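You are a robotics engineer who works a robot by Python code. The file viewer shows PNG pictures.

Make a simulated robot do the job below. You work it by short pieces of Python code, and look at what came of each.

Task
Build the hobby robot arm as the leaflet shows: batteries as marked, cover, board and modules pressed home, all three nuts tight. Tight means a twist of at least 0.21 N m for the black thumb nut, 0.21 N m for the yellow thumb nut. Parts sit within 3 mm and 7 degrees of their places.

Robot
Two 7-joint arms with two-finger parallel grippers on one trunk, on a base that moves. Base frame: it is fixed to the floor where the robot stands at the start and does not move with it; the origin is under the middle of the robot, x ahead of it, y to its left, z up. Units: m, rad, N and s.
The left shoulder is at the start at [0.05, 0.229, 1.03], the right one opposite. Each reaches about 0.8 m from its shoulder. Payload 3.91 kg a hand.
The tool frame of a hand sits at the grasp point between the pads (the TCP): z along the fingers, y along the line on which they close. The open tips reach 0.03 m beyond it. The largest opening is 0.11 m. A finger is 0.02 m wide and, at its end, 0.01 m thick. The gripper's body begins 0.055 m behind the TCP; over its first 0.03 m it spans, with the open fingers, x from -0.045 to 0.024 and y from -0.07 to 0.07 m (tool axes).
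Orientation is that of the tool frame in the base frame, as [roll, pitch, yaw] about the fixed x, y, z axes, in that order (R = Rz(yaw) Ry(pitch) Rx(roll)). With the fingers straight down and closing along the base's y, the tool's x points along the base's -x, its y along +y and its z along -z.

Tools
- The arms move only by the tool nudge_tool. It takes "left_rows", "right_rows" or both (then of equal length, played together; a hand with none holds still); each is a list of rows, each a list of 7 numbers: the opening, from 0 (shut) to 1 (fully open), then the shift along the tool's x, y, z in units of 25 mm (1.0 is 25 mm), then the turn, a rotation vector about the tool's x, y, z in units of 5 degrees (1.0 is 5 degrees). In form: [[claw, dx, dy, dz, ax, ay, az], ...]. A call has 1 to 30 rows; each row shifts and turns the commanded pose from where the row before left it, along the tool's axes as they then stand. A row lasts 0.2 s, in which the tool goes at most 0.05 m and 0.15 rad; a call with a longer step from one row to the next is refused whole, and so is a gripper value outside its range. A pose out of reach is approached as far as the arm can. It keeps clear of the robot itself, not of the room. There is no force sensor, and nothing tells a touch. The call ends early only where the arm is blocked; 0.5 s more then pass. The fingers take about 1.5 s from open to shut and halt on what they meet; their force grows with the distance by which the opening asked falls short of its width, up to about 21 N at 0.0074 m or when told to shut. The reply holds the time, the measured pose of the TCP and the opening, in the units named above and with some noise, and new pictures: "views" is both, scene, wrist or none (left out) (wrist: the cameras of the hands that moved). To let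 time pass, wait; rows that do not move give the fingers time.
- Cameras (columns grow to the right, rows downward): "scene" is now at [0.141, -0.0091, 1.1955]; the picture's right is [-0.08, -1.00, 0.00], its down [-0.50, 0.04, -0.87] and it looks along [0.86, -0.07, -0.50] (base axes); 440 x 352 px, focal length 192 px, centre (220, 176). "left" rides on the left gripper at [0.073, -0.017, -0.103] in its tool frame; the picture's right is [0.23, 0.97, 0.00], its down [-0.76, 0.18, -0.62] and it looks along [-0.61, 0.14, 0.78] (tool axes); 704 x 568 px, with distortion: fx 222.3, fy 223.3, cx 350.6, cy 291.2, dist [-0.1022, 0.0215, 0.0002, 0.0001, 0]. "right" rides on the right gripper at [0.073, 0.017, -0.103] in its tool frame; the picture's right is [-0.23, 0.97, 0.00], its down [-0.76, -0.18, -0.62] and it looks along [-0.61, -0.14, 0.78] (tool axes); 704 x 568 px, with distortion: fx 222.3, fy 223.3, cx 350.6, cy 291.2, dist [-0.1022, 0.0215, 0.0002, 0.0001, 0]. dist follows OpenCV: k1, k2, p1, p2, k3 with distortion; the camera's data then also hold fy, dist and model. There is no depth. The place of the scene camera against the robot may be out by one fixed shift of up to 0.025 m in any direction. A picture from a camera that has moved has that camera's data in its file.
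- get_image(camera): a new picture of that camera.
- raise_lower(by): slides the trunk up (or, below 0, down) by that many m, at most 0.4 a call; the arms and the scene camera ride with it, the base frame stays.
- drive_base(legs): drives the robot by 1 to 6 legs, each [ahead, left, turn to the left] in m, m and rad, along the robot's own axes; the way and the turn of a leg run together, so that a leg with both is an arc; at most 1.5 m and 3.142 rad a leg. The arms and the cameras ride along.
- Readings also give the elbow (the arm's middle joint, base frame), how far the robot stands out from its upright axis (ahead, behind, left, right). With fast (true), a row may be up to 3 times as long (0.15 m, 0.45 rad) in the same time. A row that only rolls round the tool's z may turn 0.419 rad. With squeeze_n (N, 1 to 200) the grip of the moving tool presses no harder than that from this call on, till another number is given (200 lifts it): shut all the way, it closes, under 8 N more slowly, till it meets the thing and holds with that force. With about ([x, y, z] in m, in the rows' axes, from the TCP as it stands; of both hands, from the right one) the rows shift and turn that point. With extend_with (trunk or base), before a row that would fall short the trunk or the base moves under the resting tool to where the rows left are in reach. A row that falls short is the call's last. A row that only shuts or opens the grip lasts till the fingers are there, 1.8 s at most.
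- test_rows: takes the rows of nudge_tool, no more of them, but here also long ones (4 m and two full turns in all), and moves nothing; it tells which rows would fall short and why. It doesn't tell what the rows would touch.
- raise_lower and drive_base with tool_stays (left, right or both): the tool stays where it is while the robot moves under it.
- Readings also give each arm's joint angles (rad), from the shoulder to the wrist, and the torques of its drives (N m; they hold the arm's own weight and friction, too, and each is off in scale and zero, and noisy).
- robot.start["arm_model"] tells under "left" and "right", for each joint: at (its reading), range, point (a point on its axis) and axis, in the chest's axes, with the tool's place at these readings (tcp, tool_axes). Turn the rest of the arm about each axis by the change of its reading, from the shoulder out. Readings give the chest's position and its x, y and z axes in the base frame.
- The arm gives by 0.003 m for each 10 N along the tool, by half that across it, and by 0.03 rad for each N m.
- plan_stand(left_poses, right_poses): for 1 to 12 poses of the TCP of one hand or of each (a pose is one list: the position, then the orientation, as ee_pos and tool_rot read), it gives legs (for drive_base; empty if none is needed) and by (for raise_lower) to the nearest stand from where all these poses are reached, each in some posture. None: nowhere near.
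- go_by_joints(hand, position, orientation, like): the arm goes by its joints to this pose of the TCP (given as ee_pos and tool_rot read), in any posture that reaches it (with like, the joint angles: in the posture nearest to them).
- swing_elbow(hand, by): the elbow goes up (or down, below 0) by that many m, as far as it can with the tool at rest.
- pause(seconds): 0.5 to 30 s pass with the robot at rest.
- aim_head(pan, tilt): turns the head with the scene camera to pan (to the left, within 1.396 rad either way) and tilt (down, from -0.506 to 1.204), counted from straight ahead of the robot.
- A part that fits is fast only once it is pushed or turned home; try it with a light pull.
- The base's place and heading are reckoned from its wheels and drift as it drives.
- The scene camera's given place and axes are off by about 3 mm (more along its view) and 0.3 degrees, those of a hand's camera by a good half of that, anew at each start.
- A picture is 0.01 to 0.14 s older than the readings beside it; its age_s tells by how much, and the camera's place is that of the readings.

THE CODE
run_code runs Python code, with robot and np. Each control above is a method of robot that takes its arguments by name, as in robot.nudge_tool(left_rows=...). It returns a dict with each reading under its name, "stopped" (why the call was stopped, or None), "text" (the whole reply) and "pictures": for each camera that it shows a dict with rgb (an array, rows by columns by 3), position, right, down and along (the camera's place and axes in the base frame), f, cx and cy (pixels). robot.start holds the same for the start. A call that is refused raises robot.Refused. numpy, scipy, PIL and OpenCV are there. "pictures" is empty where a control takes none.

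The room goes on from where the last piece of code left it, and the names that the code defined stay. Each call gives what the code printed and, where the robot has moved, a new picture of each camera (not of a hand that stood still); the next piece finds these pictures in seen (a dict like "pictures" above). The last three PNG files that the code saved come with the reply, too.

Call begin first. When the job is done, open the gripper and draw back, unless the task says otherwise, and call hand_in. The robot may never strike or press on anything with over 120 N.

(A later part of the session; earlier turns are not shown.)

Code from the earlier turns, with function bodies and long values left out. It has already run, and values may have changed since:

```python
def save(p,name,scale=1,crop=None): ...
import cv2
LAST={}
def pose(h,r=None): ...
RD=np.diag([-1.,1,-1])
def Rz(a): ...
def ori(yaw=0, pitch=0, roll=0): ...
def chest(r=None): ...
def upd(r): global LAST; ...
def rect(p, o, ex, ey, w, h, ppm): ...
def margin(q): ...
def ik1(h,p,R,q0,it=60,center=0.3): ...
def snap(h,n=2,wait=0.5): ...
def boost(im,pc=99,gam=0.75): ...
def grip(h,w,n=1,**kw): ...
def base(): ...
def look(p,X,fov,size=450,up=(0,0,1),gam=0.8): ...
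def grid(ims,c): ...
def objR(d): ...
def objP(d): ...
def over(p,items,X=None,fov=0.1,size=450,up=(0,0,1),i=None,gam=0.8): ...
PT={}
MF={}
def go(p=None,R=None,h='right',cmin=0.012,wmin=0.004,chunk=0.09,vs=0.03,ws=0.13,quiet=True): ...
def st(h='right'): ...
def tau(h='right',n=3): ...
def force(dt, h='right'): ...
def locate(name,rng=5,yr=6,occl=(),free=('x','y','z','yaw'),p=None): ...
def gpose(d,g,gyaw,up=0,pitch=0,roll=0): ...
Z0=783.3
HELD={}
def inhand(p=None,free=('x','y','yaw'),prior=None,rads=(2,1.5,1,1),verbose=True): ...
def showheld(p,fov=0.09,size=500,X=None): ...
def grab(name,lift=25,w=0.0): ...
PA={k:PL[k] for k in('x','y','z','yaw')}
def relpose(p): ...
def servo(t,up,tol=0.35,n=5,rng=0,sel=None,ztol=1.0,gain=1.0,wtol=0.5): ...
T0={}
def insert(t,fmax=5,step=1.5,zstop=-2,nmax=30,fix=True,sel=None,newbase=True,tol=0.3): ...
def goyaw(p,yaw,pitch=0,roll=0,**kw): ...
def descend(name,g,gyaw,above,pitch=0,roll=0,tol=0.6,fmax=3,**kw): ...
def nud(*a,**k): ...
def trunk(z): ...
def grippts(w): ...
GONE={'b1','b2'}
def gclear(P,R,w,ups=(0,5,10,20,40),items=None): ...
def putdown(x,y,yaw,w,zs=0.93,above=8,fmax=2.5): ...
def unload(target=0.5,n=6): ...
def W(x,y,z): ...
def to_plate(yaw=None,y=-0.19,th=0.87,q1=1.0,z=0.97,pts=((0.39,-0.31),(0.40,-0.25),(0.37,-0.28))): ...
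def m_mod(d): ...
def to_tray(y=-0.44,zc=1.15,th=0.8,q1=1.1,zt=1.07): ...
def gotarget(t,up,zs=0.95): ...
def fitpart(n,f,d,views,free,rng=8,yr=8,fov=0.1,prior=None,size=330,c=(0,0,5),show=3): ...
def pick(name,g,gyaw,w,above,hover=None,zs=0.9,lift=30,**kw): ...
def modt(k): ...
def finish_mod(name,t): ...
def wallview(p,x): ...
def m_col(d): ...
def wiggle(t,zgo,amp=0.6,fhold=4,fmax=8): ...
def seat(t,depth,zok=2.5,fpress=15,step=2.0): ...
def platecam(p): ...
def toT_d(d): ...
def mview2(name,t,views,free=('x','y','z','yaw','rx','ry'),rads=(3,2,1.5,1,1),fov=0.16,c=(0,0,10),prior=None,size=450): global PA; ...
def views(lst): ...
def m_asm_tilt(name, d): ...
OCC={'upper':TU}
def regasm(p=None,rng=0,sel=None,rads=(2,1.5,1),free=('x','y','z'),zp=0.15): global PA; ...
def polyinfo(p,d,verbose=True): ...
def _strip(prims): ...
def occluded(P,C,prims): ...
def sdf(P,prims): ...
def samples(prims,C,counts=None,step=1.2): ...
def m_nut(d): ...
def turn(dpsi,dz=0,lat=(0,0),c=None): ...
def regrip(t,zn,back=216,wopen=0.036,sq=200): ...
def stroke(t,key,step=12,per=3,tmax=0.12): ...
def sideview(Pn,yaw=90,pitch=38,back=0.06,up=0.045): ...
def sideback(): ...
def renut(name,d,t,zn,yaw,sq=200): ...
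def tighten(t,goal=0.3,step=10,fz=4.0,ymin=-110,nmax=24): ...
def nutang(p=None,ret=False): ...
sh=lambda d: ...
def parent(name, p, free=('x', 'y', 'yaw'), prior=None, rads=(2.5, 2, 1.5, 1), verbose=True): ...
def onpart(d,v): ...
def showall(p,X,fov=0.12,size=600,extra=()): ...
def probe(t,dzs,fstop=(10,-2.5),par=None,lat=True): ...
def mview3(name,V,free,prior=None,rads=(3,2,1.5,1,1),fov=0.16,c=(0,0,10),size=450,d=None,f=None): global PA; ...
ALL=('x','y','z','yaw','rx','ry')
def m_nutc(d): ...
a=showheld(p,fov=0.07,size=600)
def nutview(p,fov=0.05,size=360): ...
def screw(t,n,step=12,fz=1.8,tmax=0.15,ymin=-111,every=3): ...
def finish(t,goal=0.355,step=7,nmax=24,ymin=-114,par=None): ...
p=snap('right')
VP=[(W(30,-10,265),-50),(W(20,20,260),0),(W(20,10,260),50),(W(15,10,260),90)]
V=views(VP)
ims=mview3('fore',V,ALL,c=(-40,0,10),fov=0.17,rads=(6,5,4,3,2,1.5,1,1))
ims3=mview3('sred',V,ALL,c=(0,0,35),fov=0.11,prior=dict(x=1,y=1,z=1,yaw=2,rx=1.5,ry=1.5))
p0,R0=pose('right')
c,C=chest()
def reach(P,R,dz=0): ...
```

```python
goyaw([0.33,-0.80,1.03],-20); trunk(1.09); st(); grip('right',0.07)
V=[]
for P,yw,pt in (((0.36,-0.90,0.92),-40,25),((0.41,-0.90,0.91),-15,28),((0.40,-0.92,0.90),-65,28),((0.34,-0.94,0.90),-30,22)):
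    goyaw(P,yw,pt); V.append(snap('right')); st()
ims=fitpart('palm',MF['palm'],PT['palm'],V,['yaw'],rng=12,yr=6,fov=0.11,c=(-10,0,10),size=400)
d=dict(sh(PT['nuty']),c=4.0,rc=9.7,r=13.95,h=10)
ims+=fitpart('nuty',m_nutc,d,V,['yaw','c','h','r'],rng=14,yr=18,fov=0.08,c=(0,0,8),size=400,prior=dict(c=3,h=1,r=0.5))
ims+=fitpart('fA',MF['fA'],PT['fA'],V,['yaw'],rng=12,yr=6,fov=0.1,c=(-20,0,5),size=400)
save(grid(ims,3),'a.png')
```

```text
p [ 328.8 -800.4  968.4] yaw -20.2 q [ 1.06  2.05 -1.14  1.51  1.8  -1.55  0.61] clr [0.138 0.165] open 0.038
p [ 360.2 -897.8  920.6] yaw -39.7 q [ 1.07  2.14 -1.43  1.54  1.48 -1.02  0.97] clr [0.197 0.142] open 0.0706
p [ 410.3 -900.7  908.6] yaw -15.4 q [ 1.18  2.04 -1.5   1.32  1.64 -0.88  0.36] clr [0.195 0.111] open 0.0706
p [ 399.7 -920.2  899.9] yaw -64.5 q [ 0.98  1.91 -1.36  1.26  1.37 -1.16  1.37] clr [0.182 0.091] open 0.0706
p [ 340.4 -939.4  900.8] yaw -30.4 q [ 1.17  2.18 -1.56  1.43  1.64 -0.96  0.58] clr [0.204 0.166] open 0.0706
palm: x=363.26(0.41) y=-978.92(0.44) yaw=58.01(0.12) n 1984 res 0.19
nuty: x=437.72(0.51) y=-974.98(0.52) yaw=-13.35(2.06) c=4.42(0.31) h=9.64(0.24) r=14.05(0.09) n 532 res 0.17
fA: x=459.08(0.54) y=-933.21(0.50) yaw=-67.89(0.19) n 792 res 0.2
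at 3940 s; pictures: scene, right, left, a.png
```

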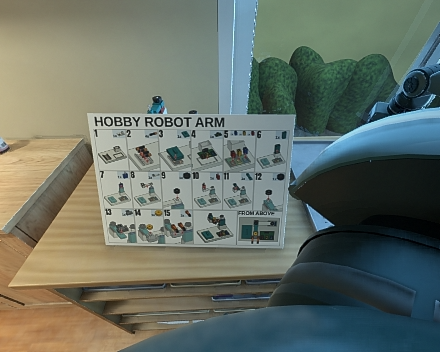

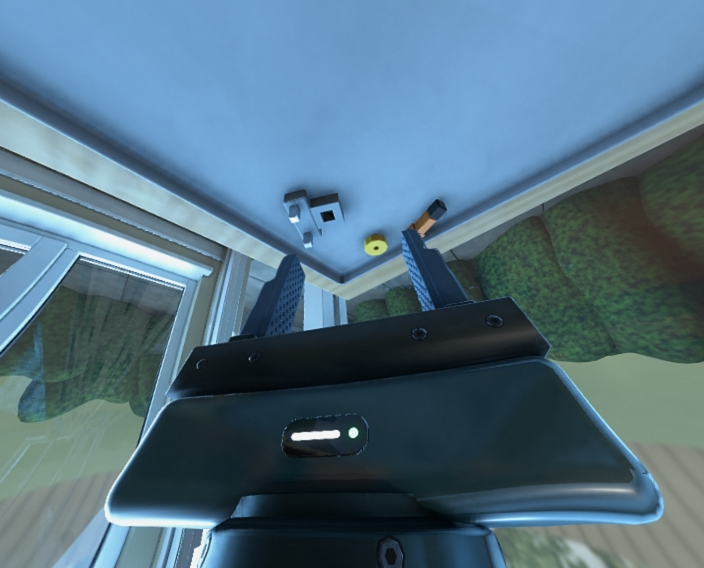

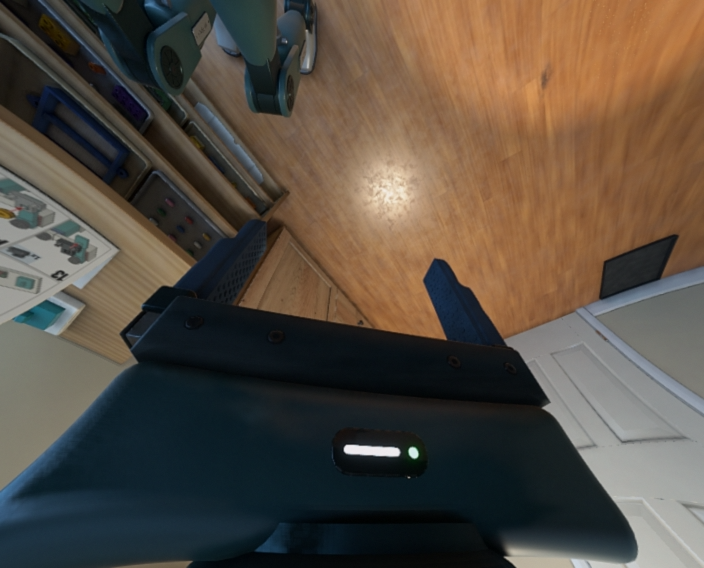

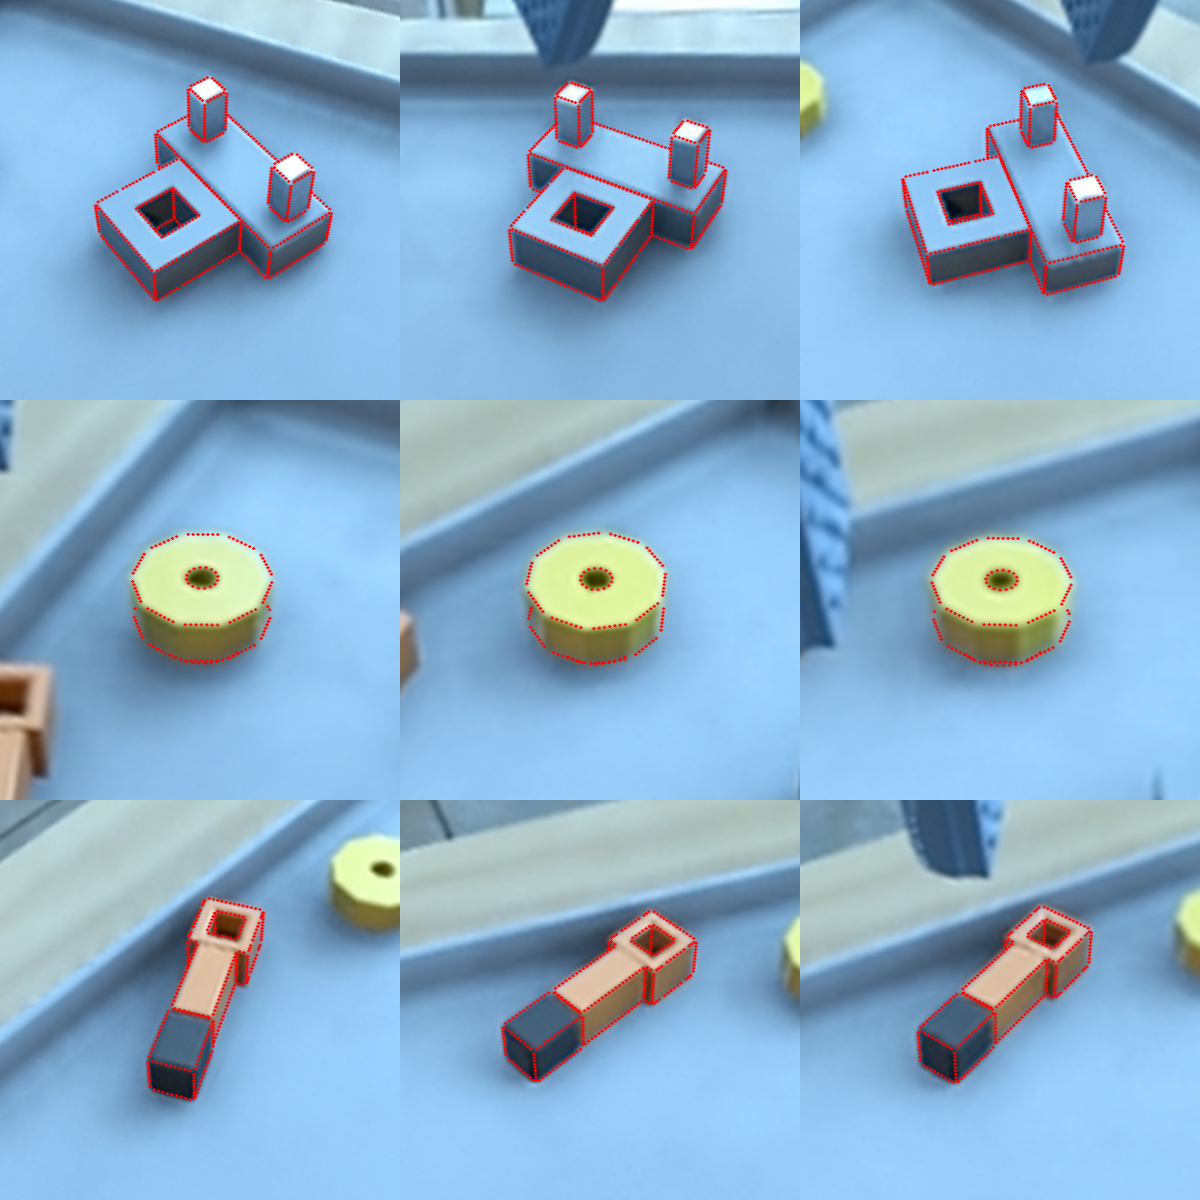

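```python
def topmap(p,x0,x1,y0,y1,z,ppm=3):
    im=rect(p,np.array([x1,y1,z])*1e-3,np.array([0,-1.,0]),np.array([-1.,0,0]),(y1-y0)*1e-3,(x1-x0)*1e-3,ppm*1000); im=np.ascontiguousarray(boost(im,99.5,0.9))
    for x in range(int(np.ceil(x0/20))*20,x1,20):
        v=int((x1-x)*ppm); cv2.line(im,(0,v),(im.shape[1],v),(255,80,80),1); cv2.putText(im,str(x),(2,v-2),0,0.4,(0,0,0),1)
    for y in range(int(np.ceil(y0/20))*20,y1,20):
        u=int((y1-y)*ppm); cv2.line(im,(u,0),(u,im.shape[0]),(255,80,80),1); cv2.putText(im,str(y),(u+2,12),0,0.4,(0,0,0),1)
    return im
save(grid([topmap(V[1],300,520,-1070,-860,Z0),topmap(V[2],300,520,-1070,-860,Z0)],2),'a.png')
```

```text
at 3940 s; pictures: a.png
```

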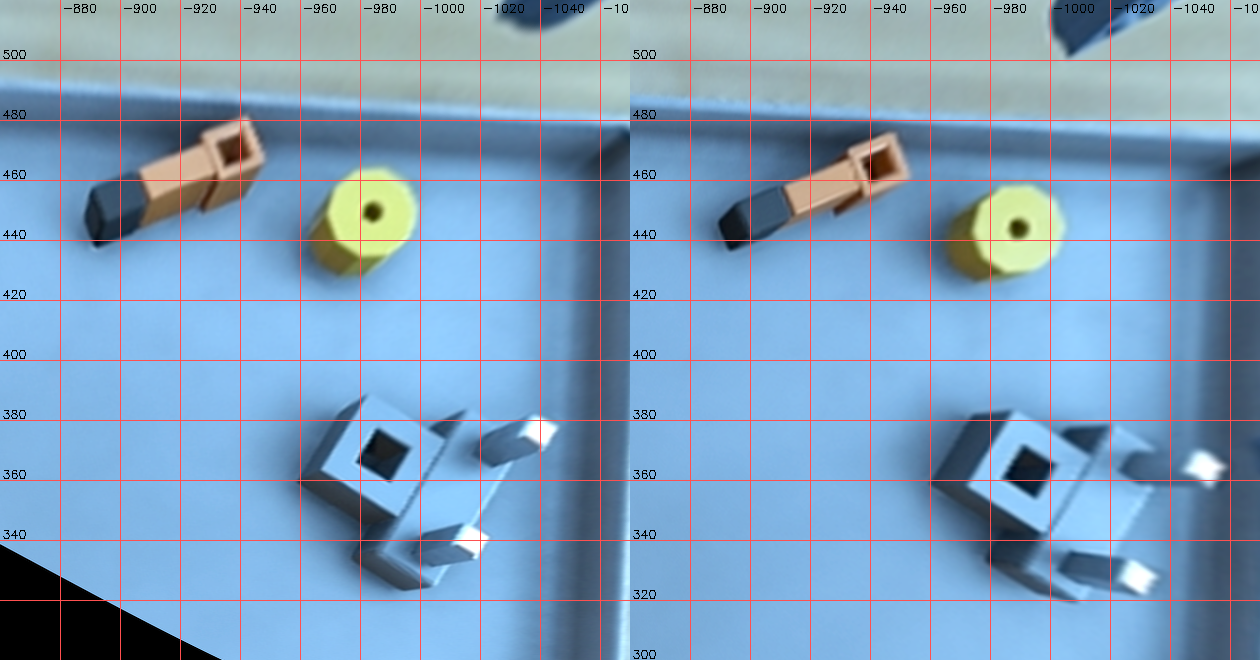

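```python
PT['nuty'].update(c=4.0,h=10.0,r=14.0)
for k in('palm','nuty','fA'): PT[k].pop('_off',None)
def gtip(tip,gyaw,pitch): return np.array(tip,float)-30*(Rz(gyaw)@np.array([np.sin(np.radians(pitch)),0,-np.cos(np.radians(pitch))]))
for pt in (15,20,25):
    g=gtip((-27,0,2.2+10*np.sin(np.radians(pt))),0,pt); P,R=gpose(PT['fA'],g,0,0,pt); print(pt,g,gclear(P,R,0.021),reach(P,R))
for pt in (15,20,25):
    g=gtip((1,0,2.5+10*np.sin(np.radians(pt))),-18,pt); P,R=gpose(PT['nuty'],g,-18,0,pt); print(pt,g,gclear(P,R,0.038),reach(P,R))
for pt in (0,8,12):
    g=gtip((-10.6,0,2.2+10*np.sin(np.radians(pt))),-90,pt); P,R=gpose(PT['palm'],g,-90,0,pt); print(pt,g,gclear(P,R,0.062),reach(P,R))
```

```text
15 [-34.7646   0.      33.766 ] {'fA': 5.0, 'floor': 2.2} (np.float64(0.0), 0.66, array([ 0.94,  1.55, -1.38,  0.69,  1.67, -1.15,  1.1 ]))
20 [-37.2606   0.      33.811 ] {'fA': 5.0, 'floor': 2.2} (np.float64(0.0), 0.79, array([ 0.91,  1.6 , -1.38,  0.83,  1.57, -1.1 ,  1.25]))
25 [-39.6785   0.      33.6154] {'fA': 5.0, 'floor': 2.2} (np.float64(0.0), 0.9, array([ 0.87,  1.62, -1.37,  0.94,  1.45, -1.07,  1.38]))
15 [-6.3845  2.3994 34.066 ] {'fA': 6.4, 'nuty': 4.7, 'floor': 2.5} (np.float64(0.0), 0.37, array([ 0.88,  1.55, -1.64,  0.41,  2.27, -1.02,  0.05]))
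20 [-8.7584  3.1707 34.111 ] {'fA': 6.4, 'nuty': 4.7, 'floor': 2.5} (np.float64(0.0), 0.65, array([ 0.9 ,  1.68, -1.66,  0.68,  2.17, -0.84,  0.19]))
25 [-11.058    3.9179  33.9154] {'fA': 6.5, 'nuty': 4.7, 'floor': 2.5} (np.float64(0.0), 0.78, array([ 0.88,  1.75, -1.67,  0.85,  2.08, -0.68,  0.32]))
0 [-10.6   0.   32.2] {'palm': 6.3, 'floor': 2.2} (np.float64(0.0), 0.25, array([ 0.82,  1.58, -1.89,  0.35,  2.61, -1.27, -0.1 ]))
8 [-10.6      4.1752  33.2998] {'palm': 6.3, 'floor': 2.2} (np.float64(0.0), 0.51, array([ 0.88,  1.81, -1.77,  0.79,  2.35, -0.98,  0.09]))
12 [-10.6      6.2374  33.6235] {'palm': 6.3, 'floor': 2.2} (np.float64(0.0), 0.58, array([ 0.89,  1.87, -1.77,  0.93,  2.28, -0.86,  0.16]))
at 3940 s; pictures: none, as the robot has not moved
```

```python
pt=18; g=gtip((-27,0,2.5+10*np.sin(np.radians(pt))),0,pt)
p=pick('fA',g,0,0.022,above=15,hover=35,zs=0.88,lift=30,pitch=pt)
a=showheld(p,fov=0.1,size=500); print(sh(HELD['d']))
save(a,'a.png')
```

```text
clear {'fA': 5.5, 'floor': 2.5}
p [ 446.3 -901.4  854. ] yaw -67.4 q [ 0.99  1.63 -1.33  0.82  1.53 -1.21  1.17] clr [0.136 0.04 ] open 0.0218
fA at [ 458.6 -935.2  783.3  -68.4] left err [-1.2  0.2 -1.3] [-0.2  0.3 -1. ] res 0.27 n 249 it 0
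fA at [ 458.1 -934.7  783.3  -68.4] left err [ 0.1 -0.4  0.7] [-0.  -0.4  0.2] res 0.25 n 207 it 1
down [(4, -0.1), (7, 1.9), (10, 7.6)] F [-1.9 -0.8 -7.6]
Traceback (most recent call last):
  File "code170", line 2, in <module>
    p=pick('fA',g,0,0.022,above=15,hover=35,zs=0.88,lift=30,pitch=pt)
  File "code90", line 4, in pick
    a=approach(name,g,gyaw,w,hover=hover or above+15,zs=zs,**kw); b=descend(name,g,gyaw,above,tol=0.5,**kw)
                                                                    ~~~~~~~^^^^^^^^^^^^^^^^^^^^^^^^^^^^^^^^
  File "code51", line 21, in descend
    if -F[2]>fmax: raise Halt('contact on the way down')
                   ^^^^^^^^^^^^^^^^^^^^^^^^^^^^^^^^^^^^^
Halt: contact on the way down
at 3950 s; pictures: scene, right
```

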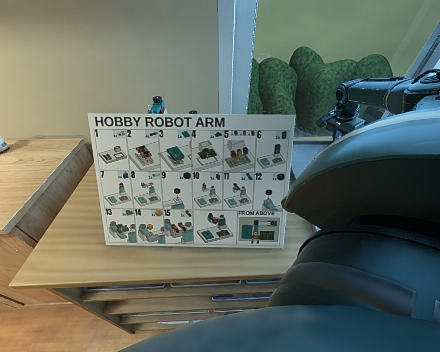

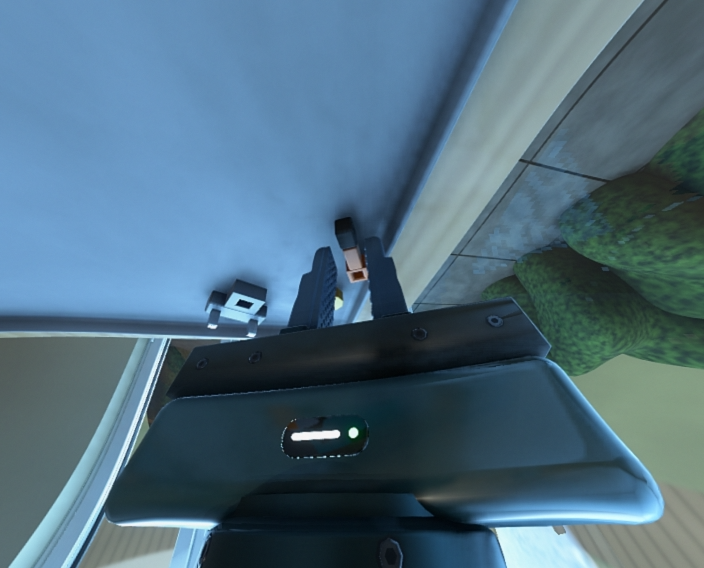

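```python
pc=snap('right'); st(); nud((0,0,8)); p=snap('right')
d,_=locate('fA',3,4,p=p); print(sh(d))
X=objP(d)+objR(d)@np.array([-0.02,0,0.008])
save(grid([look(pc,X,0.1,700,up=-pc['tR'][:,0]),over(p,[(MF['fA'],d)],X=X,fov=0.1,size=700,up=-p['tR'][:,0])],2),'a.png')
G=pc['tp']*1e3+grippts(0.022)@pc['tR'].T; low=G[G[:,2]<Z0+22]; print(low[:,0].max(),low[low[:,0].argmax()],G[:,2].min()-Z0)
```

```text
p [ 445.2 -900.2  825.3] yaw -68.7 q [ 0.94  1.59 -1.38  0.78  1.59 -1.14  1.2 ] clr [0.129 0.041] open 0.022
{'x': 458.12, 'y': -933.7, 'z': 783.29, 'yaw': -68.32, 'w': 15.79, 'i': 8.19, 'h': 12.41, 'p0': 29.87, 'p1': 45.5, 'bw': 10.19, 'bh': 12.43, 'pw': 10.97, 'ph': 11.98}
471.23415075336084 [ 471.2342 -910.2328  799.5553] 9.945553745731445
at 3951 s; pictures: scene, right, a.png
```

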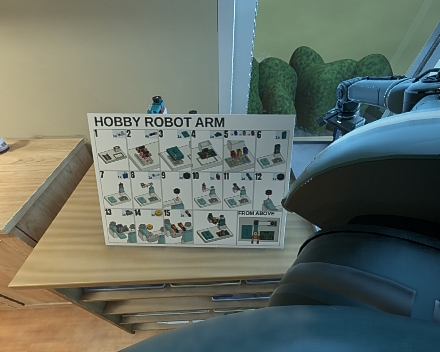

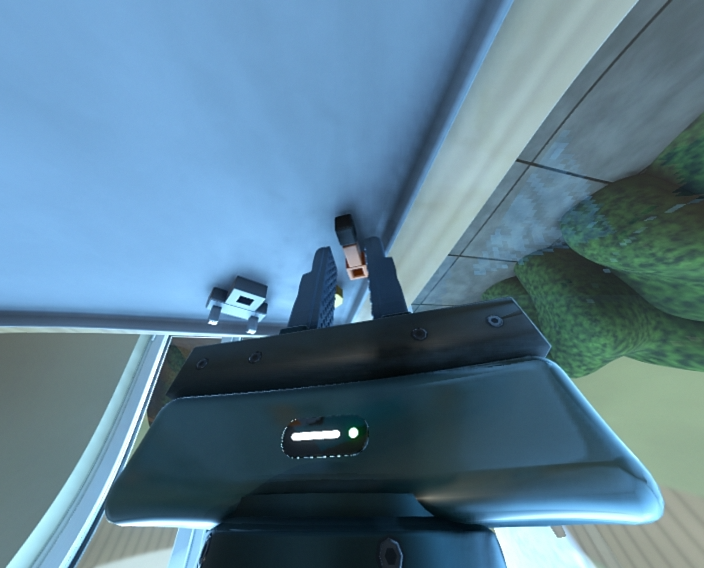

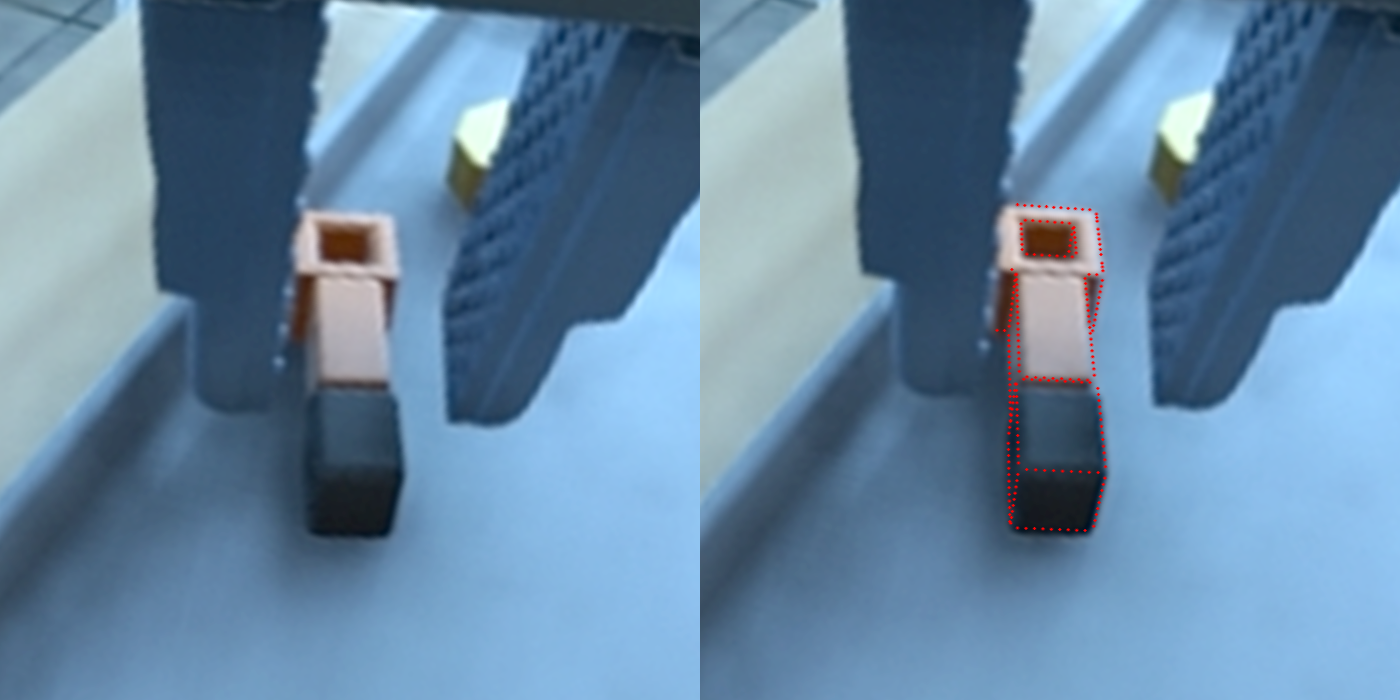

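```python
nud((0,0,8)); grip('right',0.0175)
g=gtip((-39,-0.8,2.5+10*np.sin(np.radians(pt))),0,pt)
a=descend('fA',g,0,15,pitch=pt,tol=0.5)
p=grab('fA',lift=30); print(sh(HELD['d']))
save(grid([a,showheld(p,fov=0.1,size=450)],2),'a.png')
```

```text
fA at [ 458.2 -934.   783.3  -68.3] left err [0.1 0.4 0.1] [ 0.  -0.2 -0.3] res 0.24 n 130 it 2
down [(4, -1.0), (7, -0.0), (10, 0.0), (13, -0.1), (14, 0.8)] F [ 0.4 -0.8 -0.8]
fA at [ 457.9 -934.6  783.3  -68.4] left err [-0.1  0.1  0.2] [ 0.   0.2 -0.3] res 0.27 n 124 it 1
opening 0.0109 in hand {'x': 35.53, 'y': -0.08, 'z': -47.34, 'yaw': -0.13, 'rx': -0.2, 'ry': 18.07}
x=35.52(0.22) y=-0.04(0.17) yaw=0.05(0.85) n 59 res 0.2
{'x': 35.52, 'y': -0.04, 'z': -47.34, 'yaw': 0.05, 'w': 15.79, 'i': 8.19, 'h': 12.41, 'p0': 29.87, 'p1': 45.5, 'bw': 10.19, 'bh': 12.43, 'pw': 10.97, 'ph': 11.98, 'ry': 18.07, 'rx': -0.2}
at 3968 s; pictures: scene, right, a.png
```

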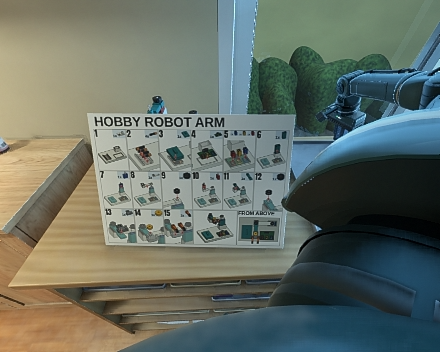

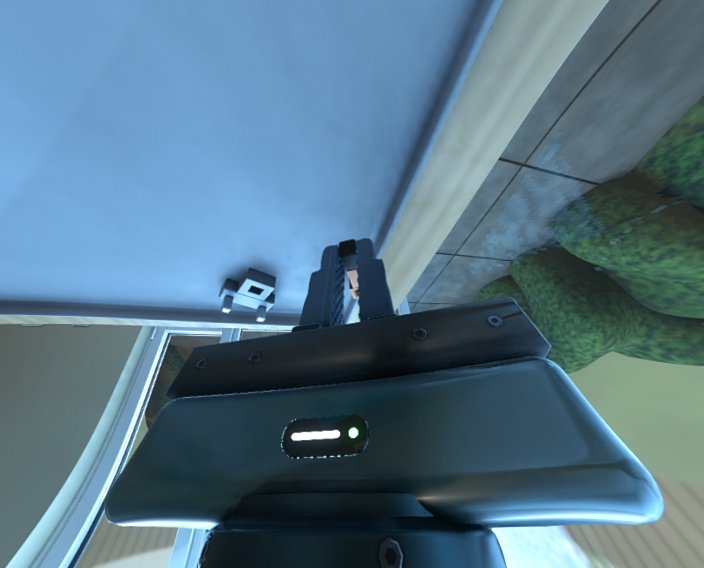

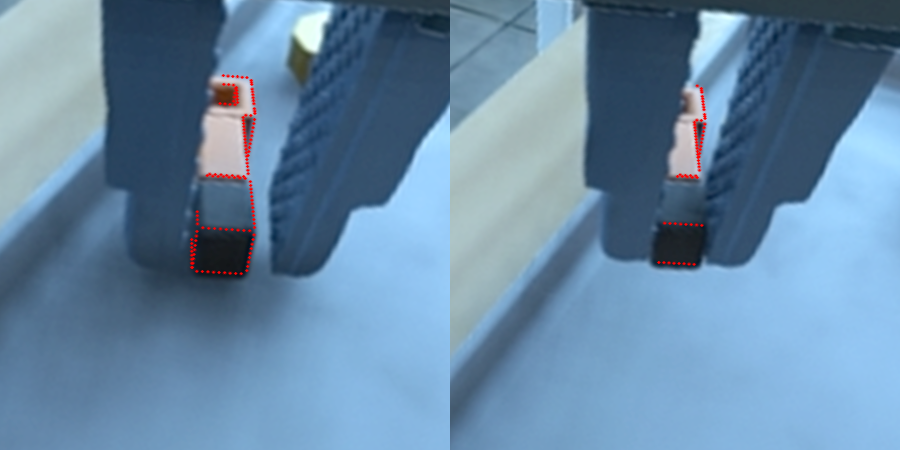

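```python
putdown(410,-790,-20,0.022,zs=0.88)
pt=18; gy=0
for gy in (0,-18):
    g=gtip((1,0,4.5+10*np.sin(np.radians(pt))),gy,pt); P,R=gpose(PT['nuty'],g,gy,0,pt); print(gy,g,gclear(P,R,0.036),reach(P,R))
    G=P*1e3+grippts(0.036)@R.T; low=G[G[:,2]<Z0+20]; print(low[low[:,0].argmax()])
```

```text
clear {'floor': 2.3}
down [(2, -0.8), (3, 0.6), (4, 0.1), (5, 0.5), (6, 0.5), (7, 2.9)] F [ 0.5 -0.1 -2.9]
put at z 784.0304575892662
0 [-8.2705  0.     36.1219] {'nuty': 4.0, 'floor': 4.5} (np.float64(0.0), 0.39, array([ 0.95,  1.62, -1.79,  0.5 ,  2.47, -0.93, -0.34]))
[ 454.4082 -950.1631  793.9803]
-18 [-7.8168  2.8647 36.1219] {'nuty': 3.7, 'floor': 4.5} (np.float64(0.0), 0.56, array([ 0.9 ,  1.64, -1.65,  0.59,  2.21, -0.9 ,  0.14]))
[ 461.3792 -956.2461  793.9803]
at 3984 s; pictures: scene, right
```

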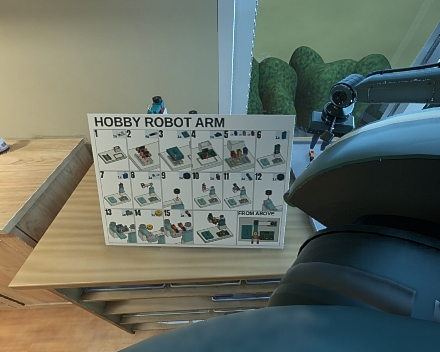

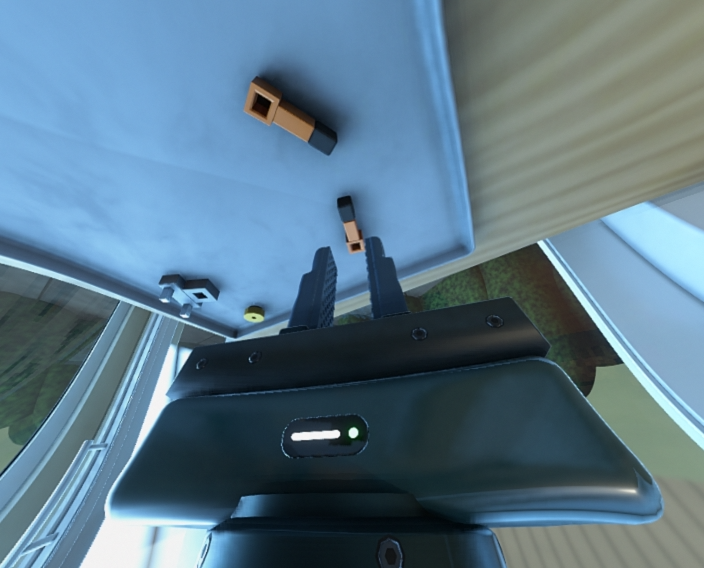

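```python
pt=21; g=gtip((1,0,4.0+10*np.sin(np.radians(pt))),0,pt)
p=pick('nuty',g,0,0.037,above=13,hover=35,zs=0.88,lift=40,pitch=pt)
a=showheld(p,fov=0.08,size=500); print(sh(HELD['d']),LAST['right_opening'])
putdown(270,-870,-13,0.04,zs=0.89); GONE.discard('nuty')
p=snap('right'); d,p=locate('nuty',5,6,p=p)
save(grid([a,over(p,[(MF['nuty'],d)],fov=0.08,size=500)],2),'a.png')
```

```text
clear {'nuty': 4.5, 'floor': 4.0}
p [ 425.  -975.2  854.1] yaw -13.5 q [ 1.25  1.78 -1.76  0.72  2.06 -0.93 -0.18] clr [0.162 0.097] open 0.0371
nuty at [ 438.  -974.9  783.3  -16.3] left err [3.7 2.8 0.2] [ 0.4  0.3 -2.8] res 0.16 n 123 it 0
nuty at [ 438.3 -975.   783.3  -15. ] left err [-1.6  0.3  0.8] [-0.1  0.1 -0.4] res 0.23 n 130 it 3
down [(4, -0.6), (7, 0.3), (10, 0.1), (12, -0.6)] F [ 0.2 -0.8  0.6]
nuty at [ 439.1 -975.   783.3  -13.7] left err [ 1.  -0.3 -1.7] [-0.  -0.   0.4] res 0.19 n 134 it 2
opening 0.0258 in hand {'x': -3.16, 'y': -0.36, 'z': -38.8, 'yaw': 0.4, 'rx': 0.11, 'ry': 20.96}
x=-3.07(0.11) y=-0.34(0.21) yaw=0.13(1.59) n 101 res 0.19
{'x': -3.07, 'y': -0.34, 'z': -38.8, 'yaw': 0.13, 'r': 14.0, 'ri': 3.1, 'h': 10.0, 'c': 4.0, 'rc': 9.7, 'ry': 20.96, 'rx': 0.11} 0.0258
clear {'floor': 5.7}
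down [(2, 0.4), (3, -1.4), (4, 0.6), (5, -0.8), (6, 0.4), (7, -0.0), (8, 2.0), (9, 2.5), (10, 5.7)] F [-0.1 -0.1 -5.7]
put at z 783.2263392734491
at 4025 s; pictures: scene, right, a.png
```

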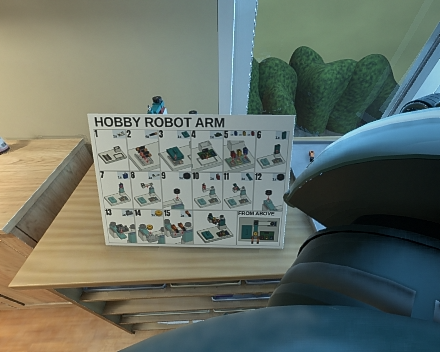

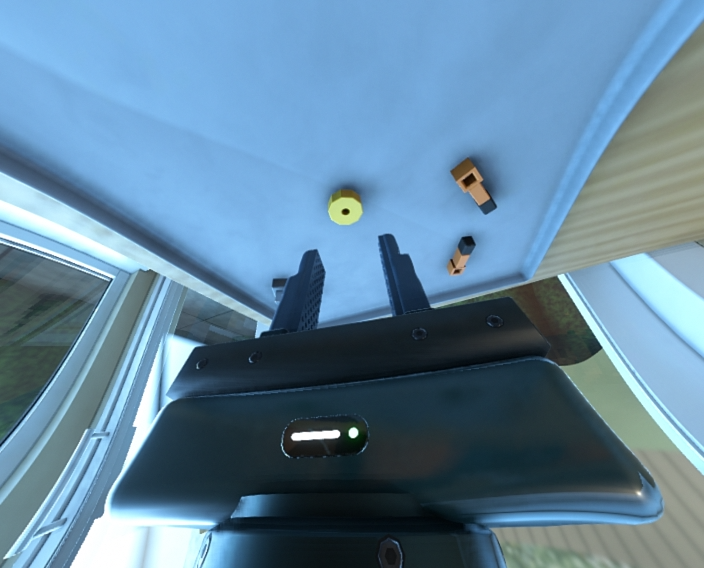

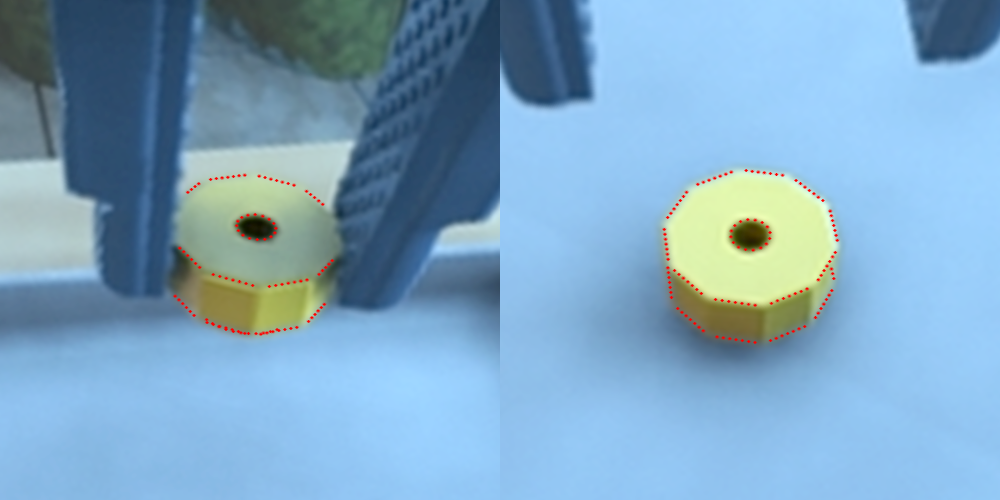

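```python
pt=8; g=gtip((-10.6,0,2.4+10*np.sin(np.radians(pt))),-90,pt)
p0,R0=pose('right'); go([p0[0],p0[1],0.90],R0)
p=pick('palm',g,-90,0.064,above=16,hover=42,zs=0.90,lift=40,pitch=pt)
a=showheld(p,fov=0.1,size=700); print(sh(HELD['d']),LAST['right_opening']); save(a,'a.png')
```

```text
clear {'palm': 7.3, 'floor': 2.4}
p [ 354.3 -984.8  860. ] yaw -32.3 q [ 1.09  1.89 -1.66  0.84  2.04 -1.14  0.18] clr [0.179 0.137] open 0.0638
palm at [ 363.4 -979.3  783.3   58. ] left err [ 0.2 -0.9 -0.5] [ 0.1 -0.1  0.3] res 0.24 n 468 it 0
palm at [ 362.7 -979.   783.3   58.3] left err [-0.   0.2 -0.3] [-0.  -0.1  0.5] res 0.25 n 446 it 3
down [(4, 0.0), (7, -0.5), (10, 0.6), (13, -0.6), (15, 1.1)] F [ 1.6 -1.2 -1.1]
palm at [ 363.7 -979.5  783.3   58.1] left err [-0.1  0.2  0.7] [-0.  -0.1 -0.2] res 0.23 n 471 it 2
opening 0.0492 in hand {'x': -0.57, 'y': 10.6, 'z': -33.05, 'yaw': 89.67, 'rx': 7.85, 'ry': -0.01}
x=-0.48(0.07) y=10.56(0.05) yaw=89.76(0.16) n 444 res 0.24
{'x': -0.48, 'y': 10.56, 'z': -33.05, 'yaw': 89.76, 'w': 28.07, 'i': 12.06, 'h': 13.37, 'c1': 35.34, 'cw': 52.27, 'ch': 13.72, 'qx': 26.74, 'qy': 18.09, 'q': 7.59, 'qh': 15.89, 'ry': -0.01, 'rx': 7.85} 0.0492
at 4048 s; pictures: scene, right, a.png
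```

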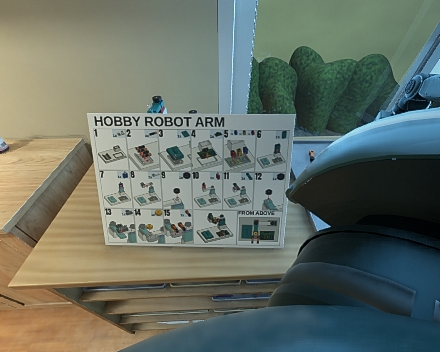

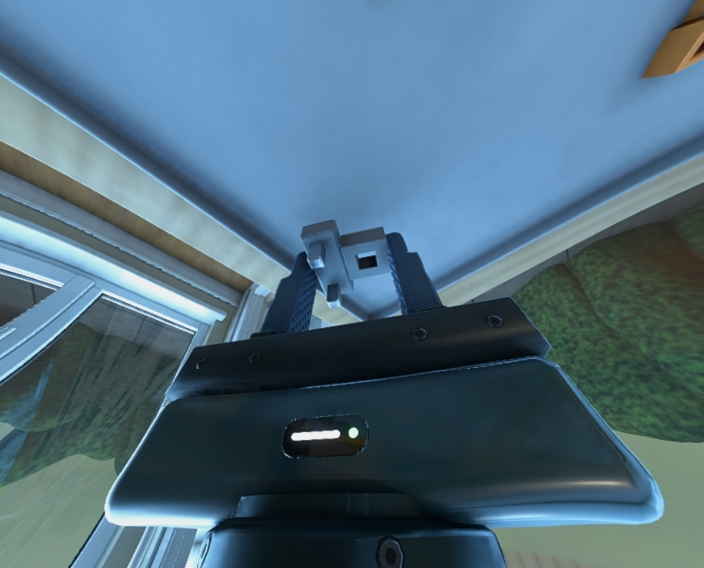

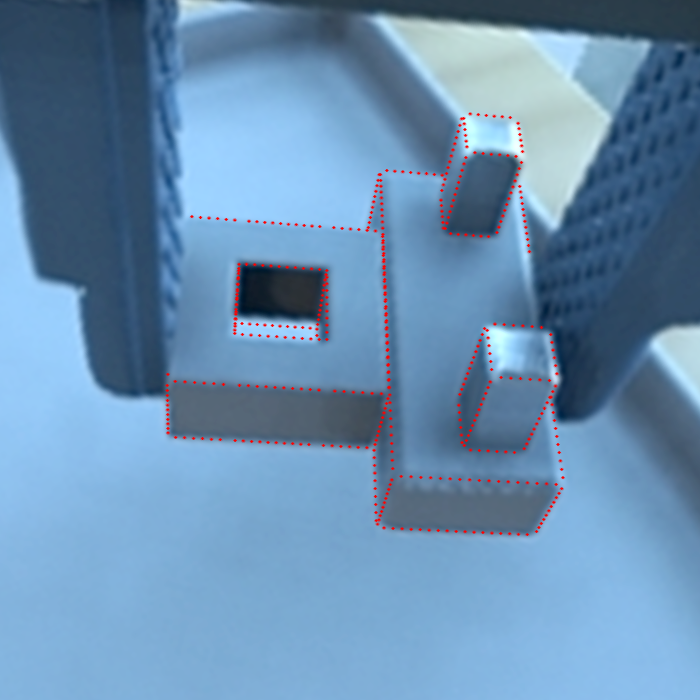

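```python
p0,R0=pose('right'); go([0.33,-0.90,0.92],R0)
r=to_plate(yaw=-60,y=-0.24,z=1.08,pts=((0.40,-0.31),(0.42,-0.24),(0.39,-0.28)))
p=inhand(free=('x','y','yaw'))
Fo=OCC['fore']; Bp=onpart(Fo,(-75.24,0,8.05)); print(Bp,onpart(Fo,(-75.24,0,19.7)),onpart(Fo,(-75.24,0,34.2)))
tP=(Bp[0],Bp[1]+0.3,Bp[2],Fo['yaw'])
gotarget(tP,45,zs=1.08); p=servo(tP,38,gain=0.7)
d=parent('fore',p); print(onpart(d,(-75.24,0,8.05)),onpart(d,(-75.24,0,19.7)))
save(showall(p,Bp+[0,0,25],0.12,800),'a.png')
```

```text
base [-0.2769 -0.2433  0.8721] chest z 1.2792
stance [ 406.32 -282.08  803.84   -0.71    0.26] sd [0.45 0.25 0.21 0.01 0.01]
x=-0.55(0.08) y=10.60(0.05) yaw=89.64(0.16) n 430 res 0.27
[-26.8615  29.0954 167.5513] [-26.6804  29.5752 179.1901] [-26.4551  30.1724 193.676 ]
p [ 368.8 -245.1 1049.3] yaw -95.4 q [ 0.7   1.23 -0.59  1.56  1.25 -1.83  2.71] clr [0.072 0.118] open 0.0492
rel [-26.09  28.9  204.98  -5.17  -0.08   0.02] err [-0.77  0.5   0.57] it 4 res 0.36 n 1034
x=47.88(0.09) y=21.70(0.13) yaw=-5.33(0.16) n 376 res 0.32
[-26.9028  29.0142 167.5513] [-26.7188  29.4928 179.1901]
at 4073 s; pictures: scene, right, left, a.png
```

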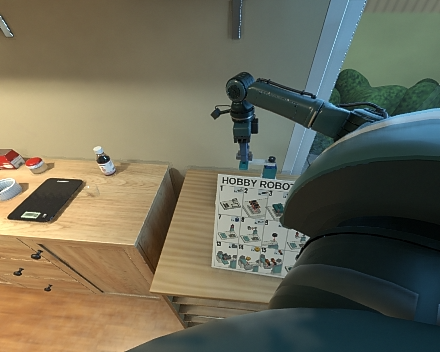

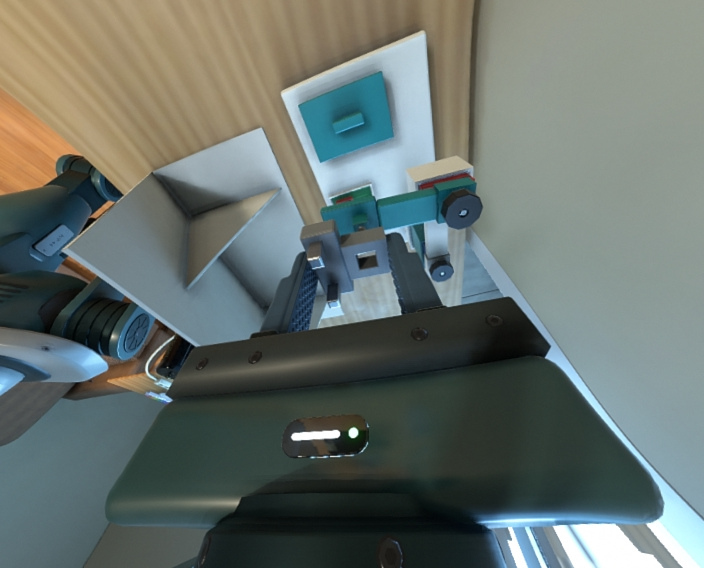

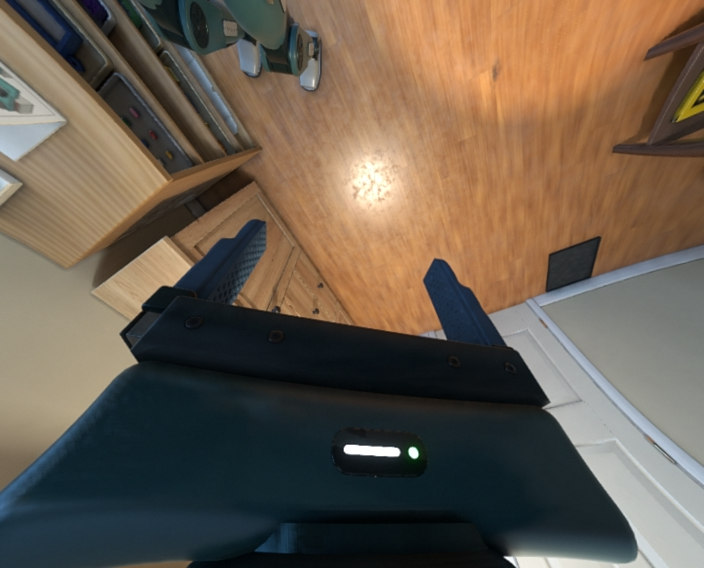

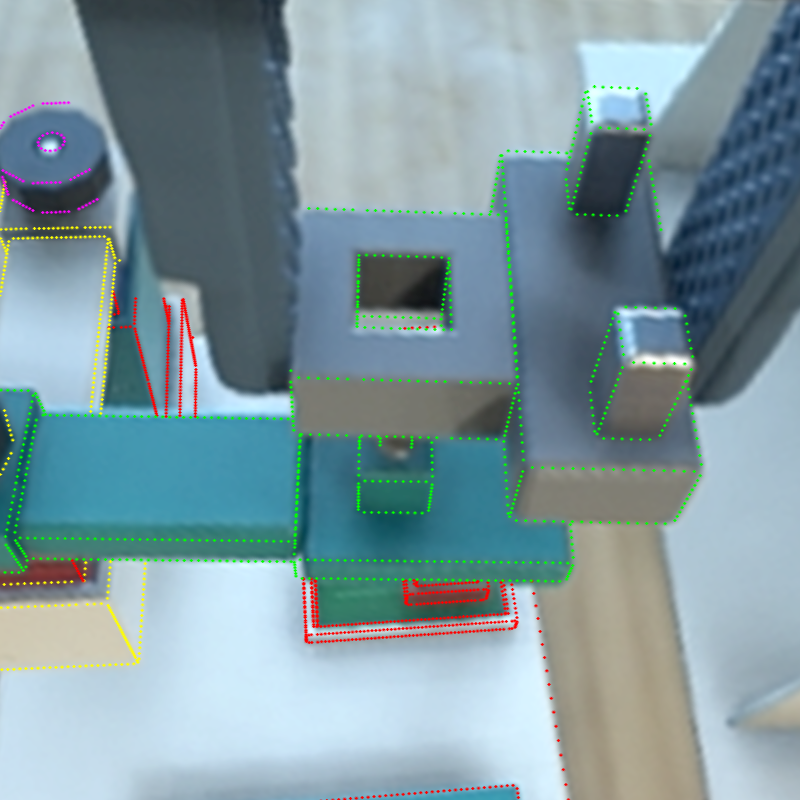

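```python
def target(t,up=0):
    Rt=objR(dict(yaw=t[3],rx=t[4] if len(t)>4 else 0,ry=t[5] if len(t)>4 else 0))
    Ro=objR(PA)@Rt; Po=objP(PA)+objR(PA)@np.array(t[:3],float)*1e-3+[0,0,up*1e-3]
    e=HELD['d']; M=Ro@objR(e).T; return Po-M@objP(e),M@RD
tP=(-26.75,29.45,Bp[2],-5.1,-2.0,0.4)
p=servo(tP,30,gain=0.7)
p=insert(tP,fmax=2.5,step=2.0,zstop=17)
p=insert(tP,fmax=2.5,step=0.9,zstop=6,newbase=False)
a=showall(p,Bp+[0,0,12],0.09,600); b=look(p,W(*(Bp+[0,0,12])),0.09,600,up=-p['tR'][:,0])
save(grid([a,b],2),'a.png')
```

```text
rel [-25.93  29.3  197.06  -4.84   0.43  -2.07] err [-0.82  0.15  0.49] it 4 res 0.32 n 1083
z27.4(-0.4,-0.3)F0.0 z24.8(0.8,1.1)F-0.3 z24.4(-0.2,-0.7)F0.1 z20.6(1.0,-0.4)F-0.3 z19.1(-0.1,0.5)F-0.1 z17.9(0.2,-0.6)F-0.3 z15.6(-1.0,0.4)F-0.4
F [-1.  -1.1  0.4] M [ 0.18 -0.19  0.03] rel [-27.77  29.87 183.15  -4.89   0.4   -2.09] open 0.0492
z14.1(-1.0,0.5)F-0.1 z13.1(-0.3,0.4)F0.1 z12.6(-0.4,-0.6)F-0.1 z12.0(0.6,0.3)F-0.1 z11.9(0.5,0.4)F-0.2 z10.5(0.8,-0.7)F0.1 z9.3(-0.8,-0.1)F0.2 z9.3(-0.8,-0.3)F0.2 z8.3(-0.3,0.6)F1.2 z8.0(0.5,0.7)F2.0 z6.9(0.5,0.0)F3.2
F [ 1.7 -1.5 -3.2] M [ 0.15 -0.1   0.02] rel [-26.28  29.49 174.44  -4.8    0.42  -2.02] open 0.0492
at 4106 s; pictures: scene, right, a.png
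```

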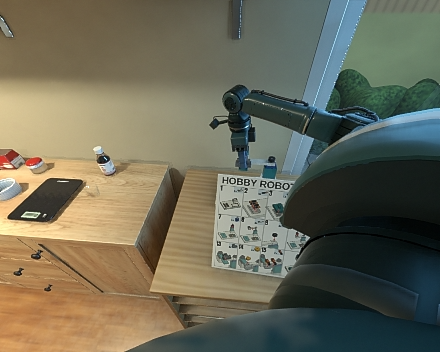

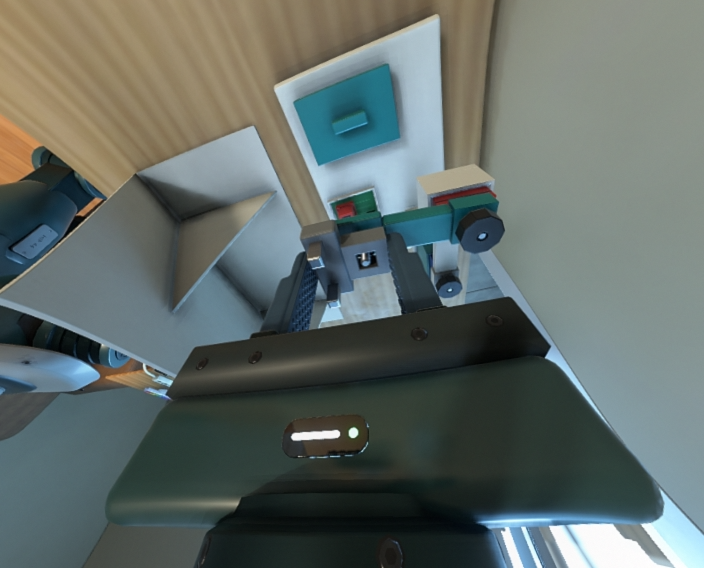

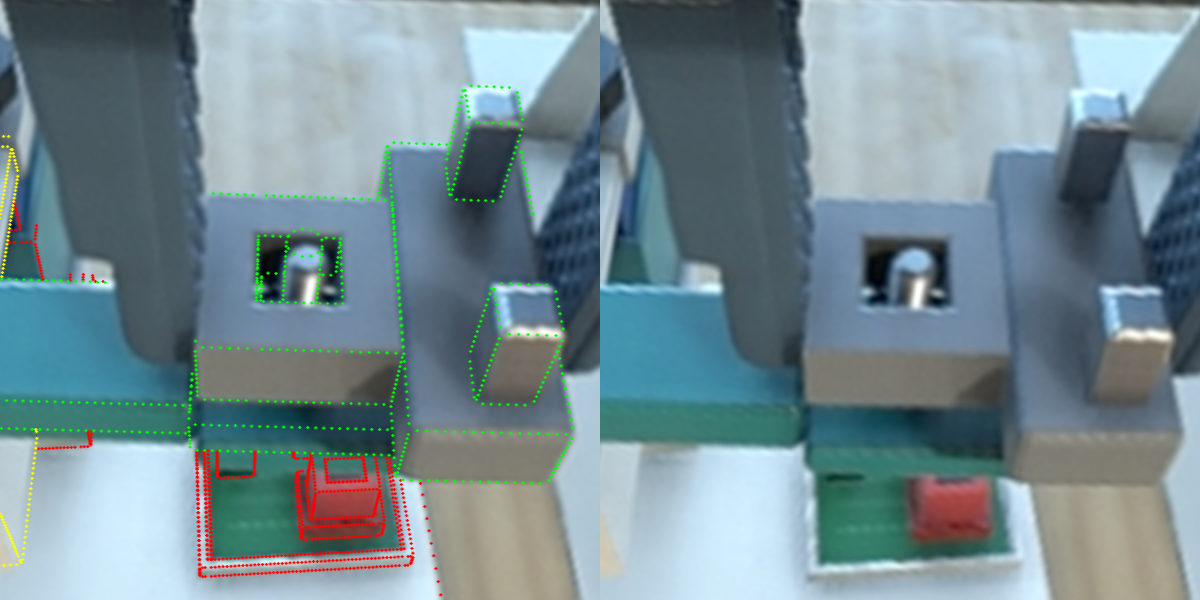

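```python
nud((0,0,3.5)); p=regasm(); inhand(p,free=('x','y','yaw'))
def relto(p,par,v,free=('x','y','z','yaw','rx','ry'),prior=dict(x=1.5,y=1.5,z=0.5,yaw=1.5,rx=0.7,ry=1)):
    d=parent(par,p,free=free,prior=prior); rp=relpose(p)
    e=objR(d).T@(rp[:3]-onpart(d,v)); print('held relative to the seat',np.round(e,2),'yaw',round(rp[3]-d['yaw'],2),'ry',round(rp[4]-d['ry'],2),'rx',round(rp[5]-d['rx'],2)); return e,d
e,d=relto(p,'fore',(-75.24,0,8.05)); print(np.round(relpose(p),2),np.round(force(tau(n=3)-T0['t'])[0],1))
sv=OCC['fore']; OCC['fore']=d
a=showall(p,Bp+[0,0,12],0.07,700); b=look(p,W(*(Bp+[0,0,12])),0.07,700,up=-p['tR'][:,0]); OCC['fore']=sv
save(grid([a,b],2),'a.png')
```

```text
x=-0.73(0.08) y=10.65(0.05) yaw=89.81(0.16) n 450 res 0.31
x=48.19(0.20) y=22.14(0.22) z=159.08(0.28) yaw=-5.59(0.34) rx=-2.42(0.42) ry=0.05(0.49) n 278 res 0.26
held relative to the seat [ 0.34 -0.59  9.5 ] yaw 0.84 ry 0.29 rx 0.21
[-26.32  29.59 176.7   -4.76   0.34  -2.21] [-0.1  0.4 -0.2]
at 4108 s; pictures: scene, a.png
```

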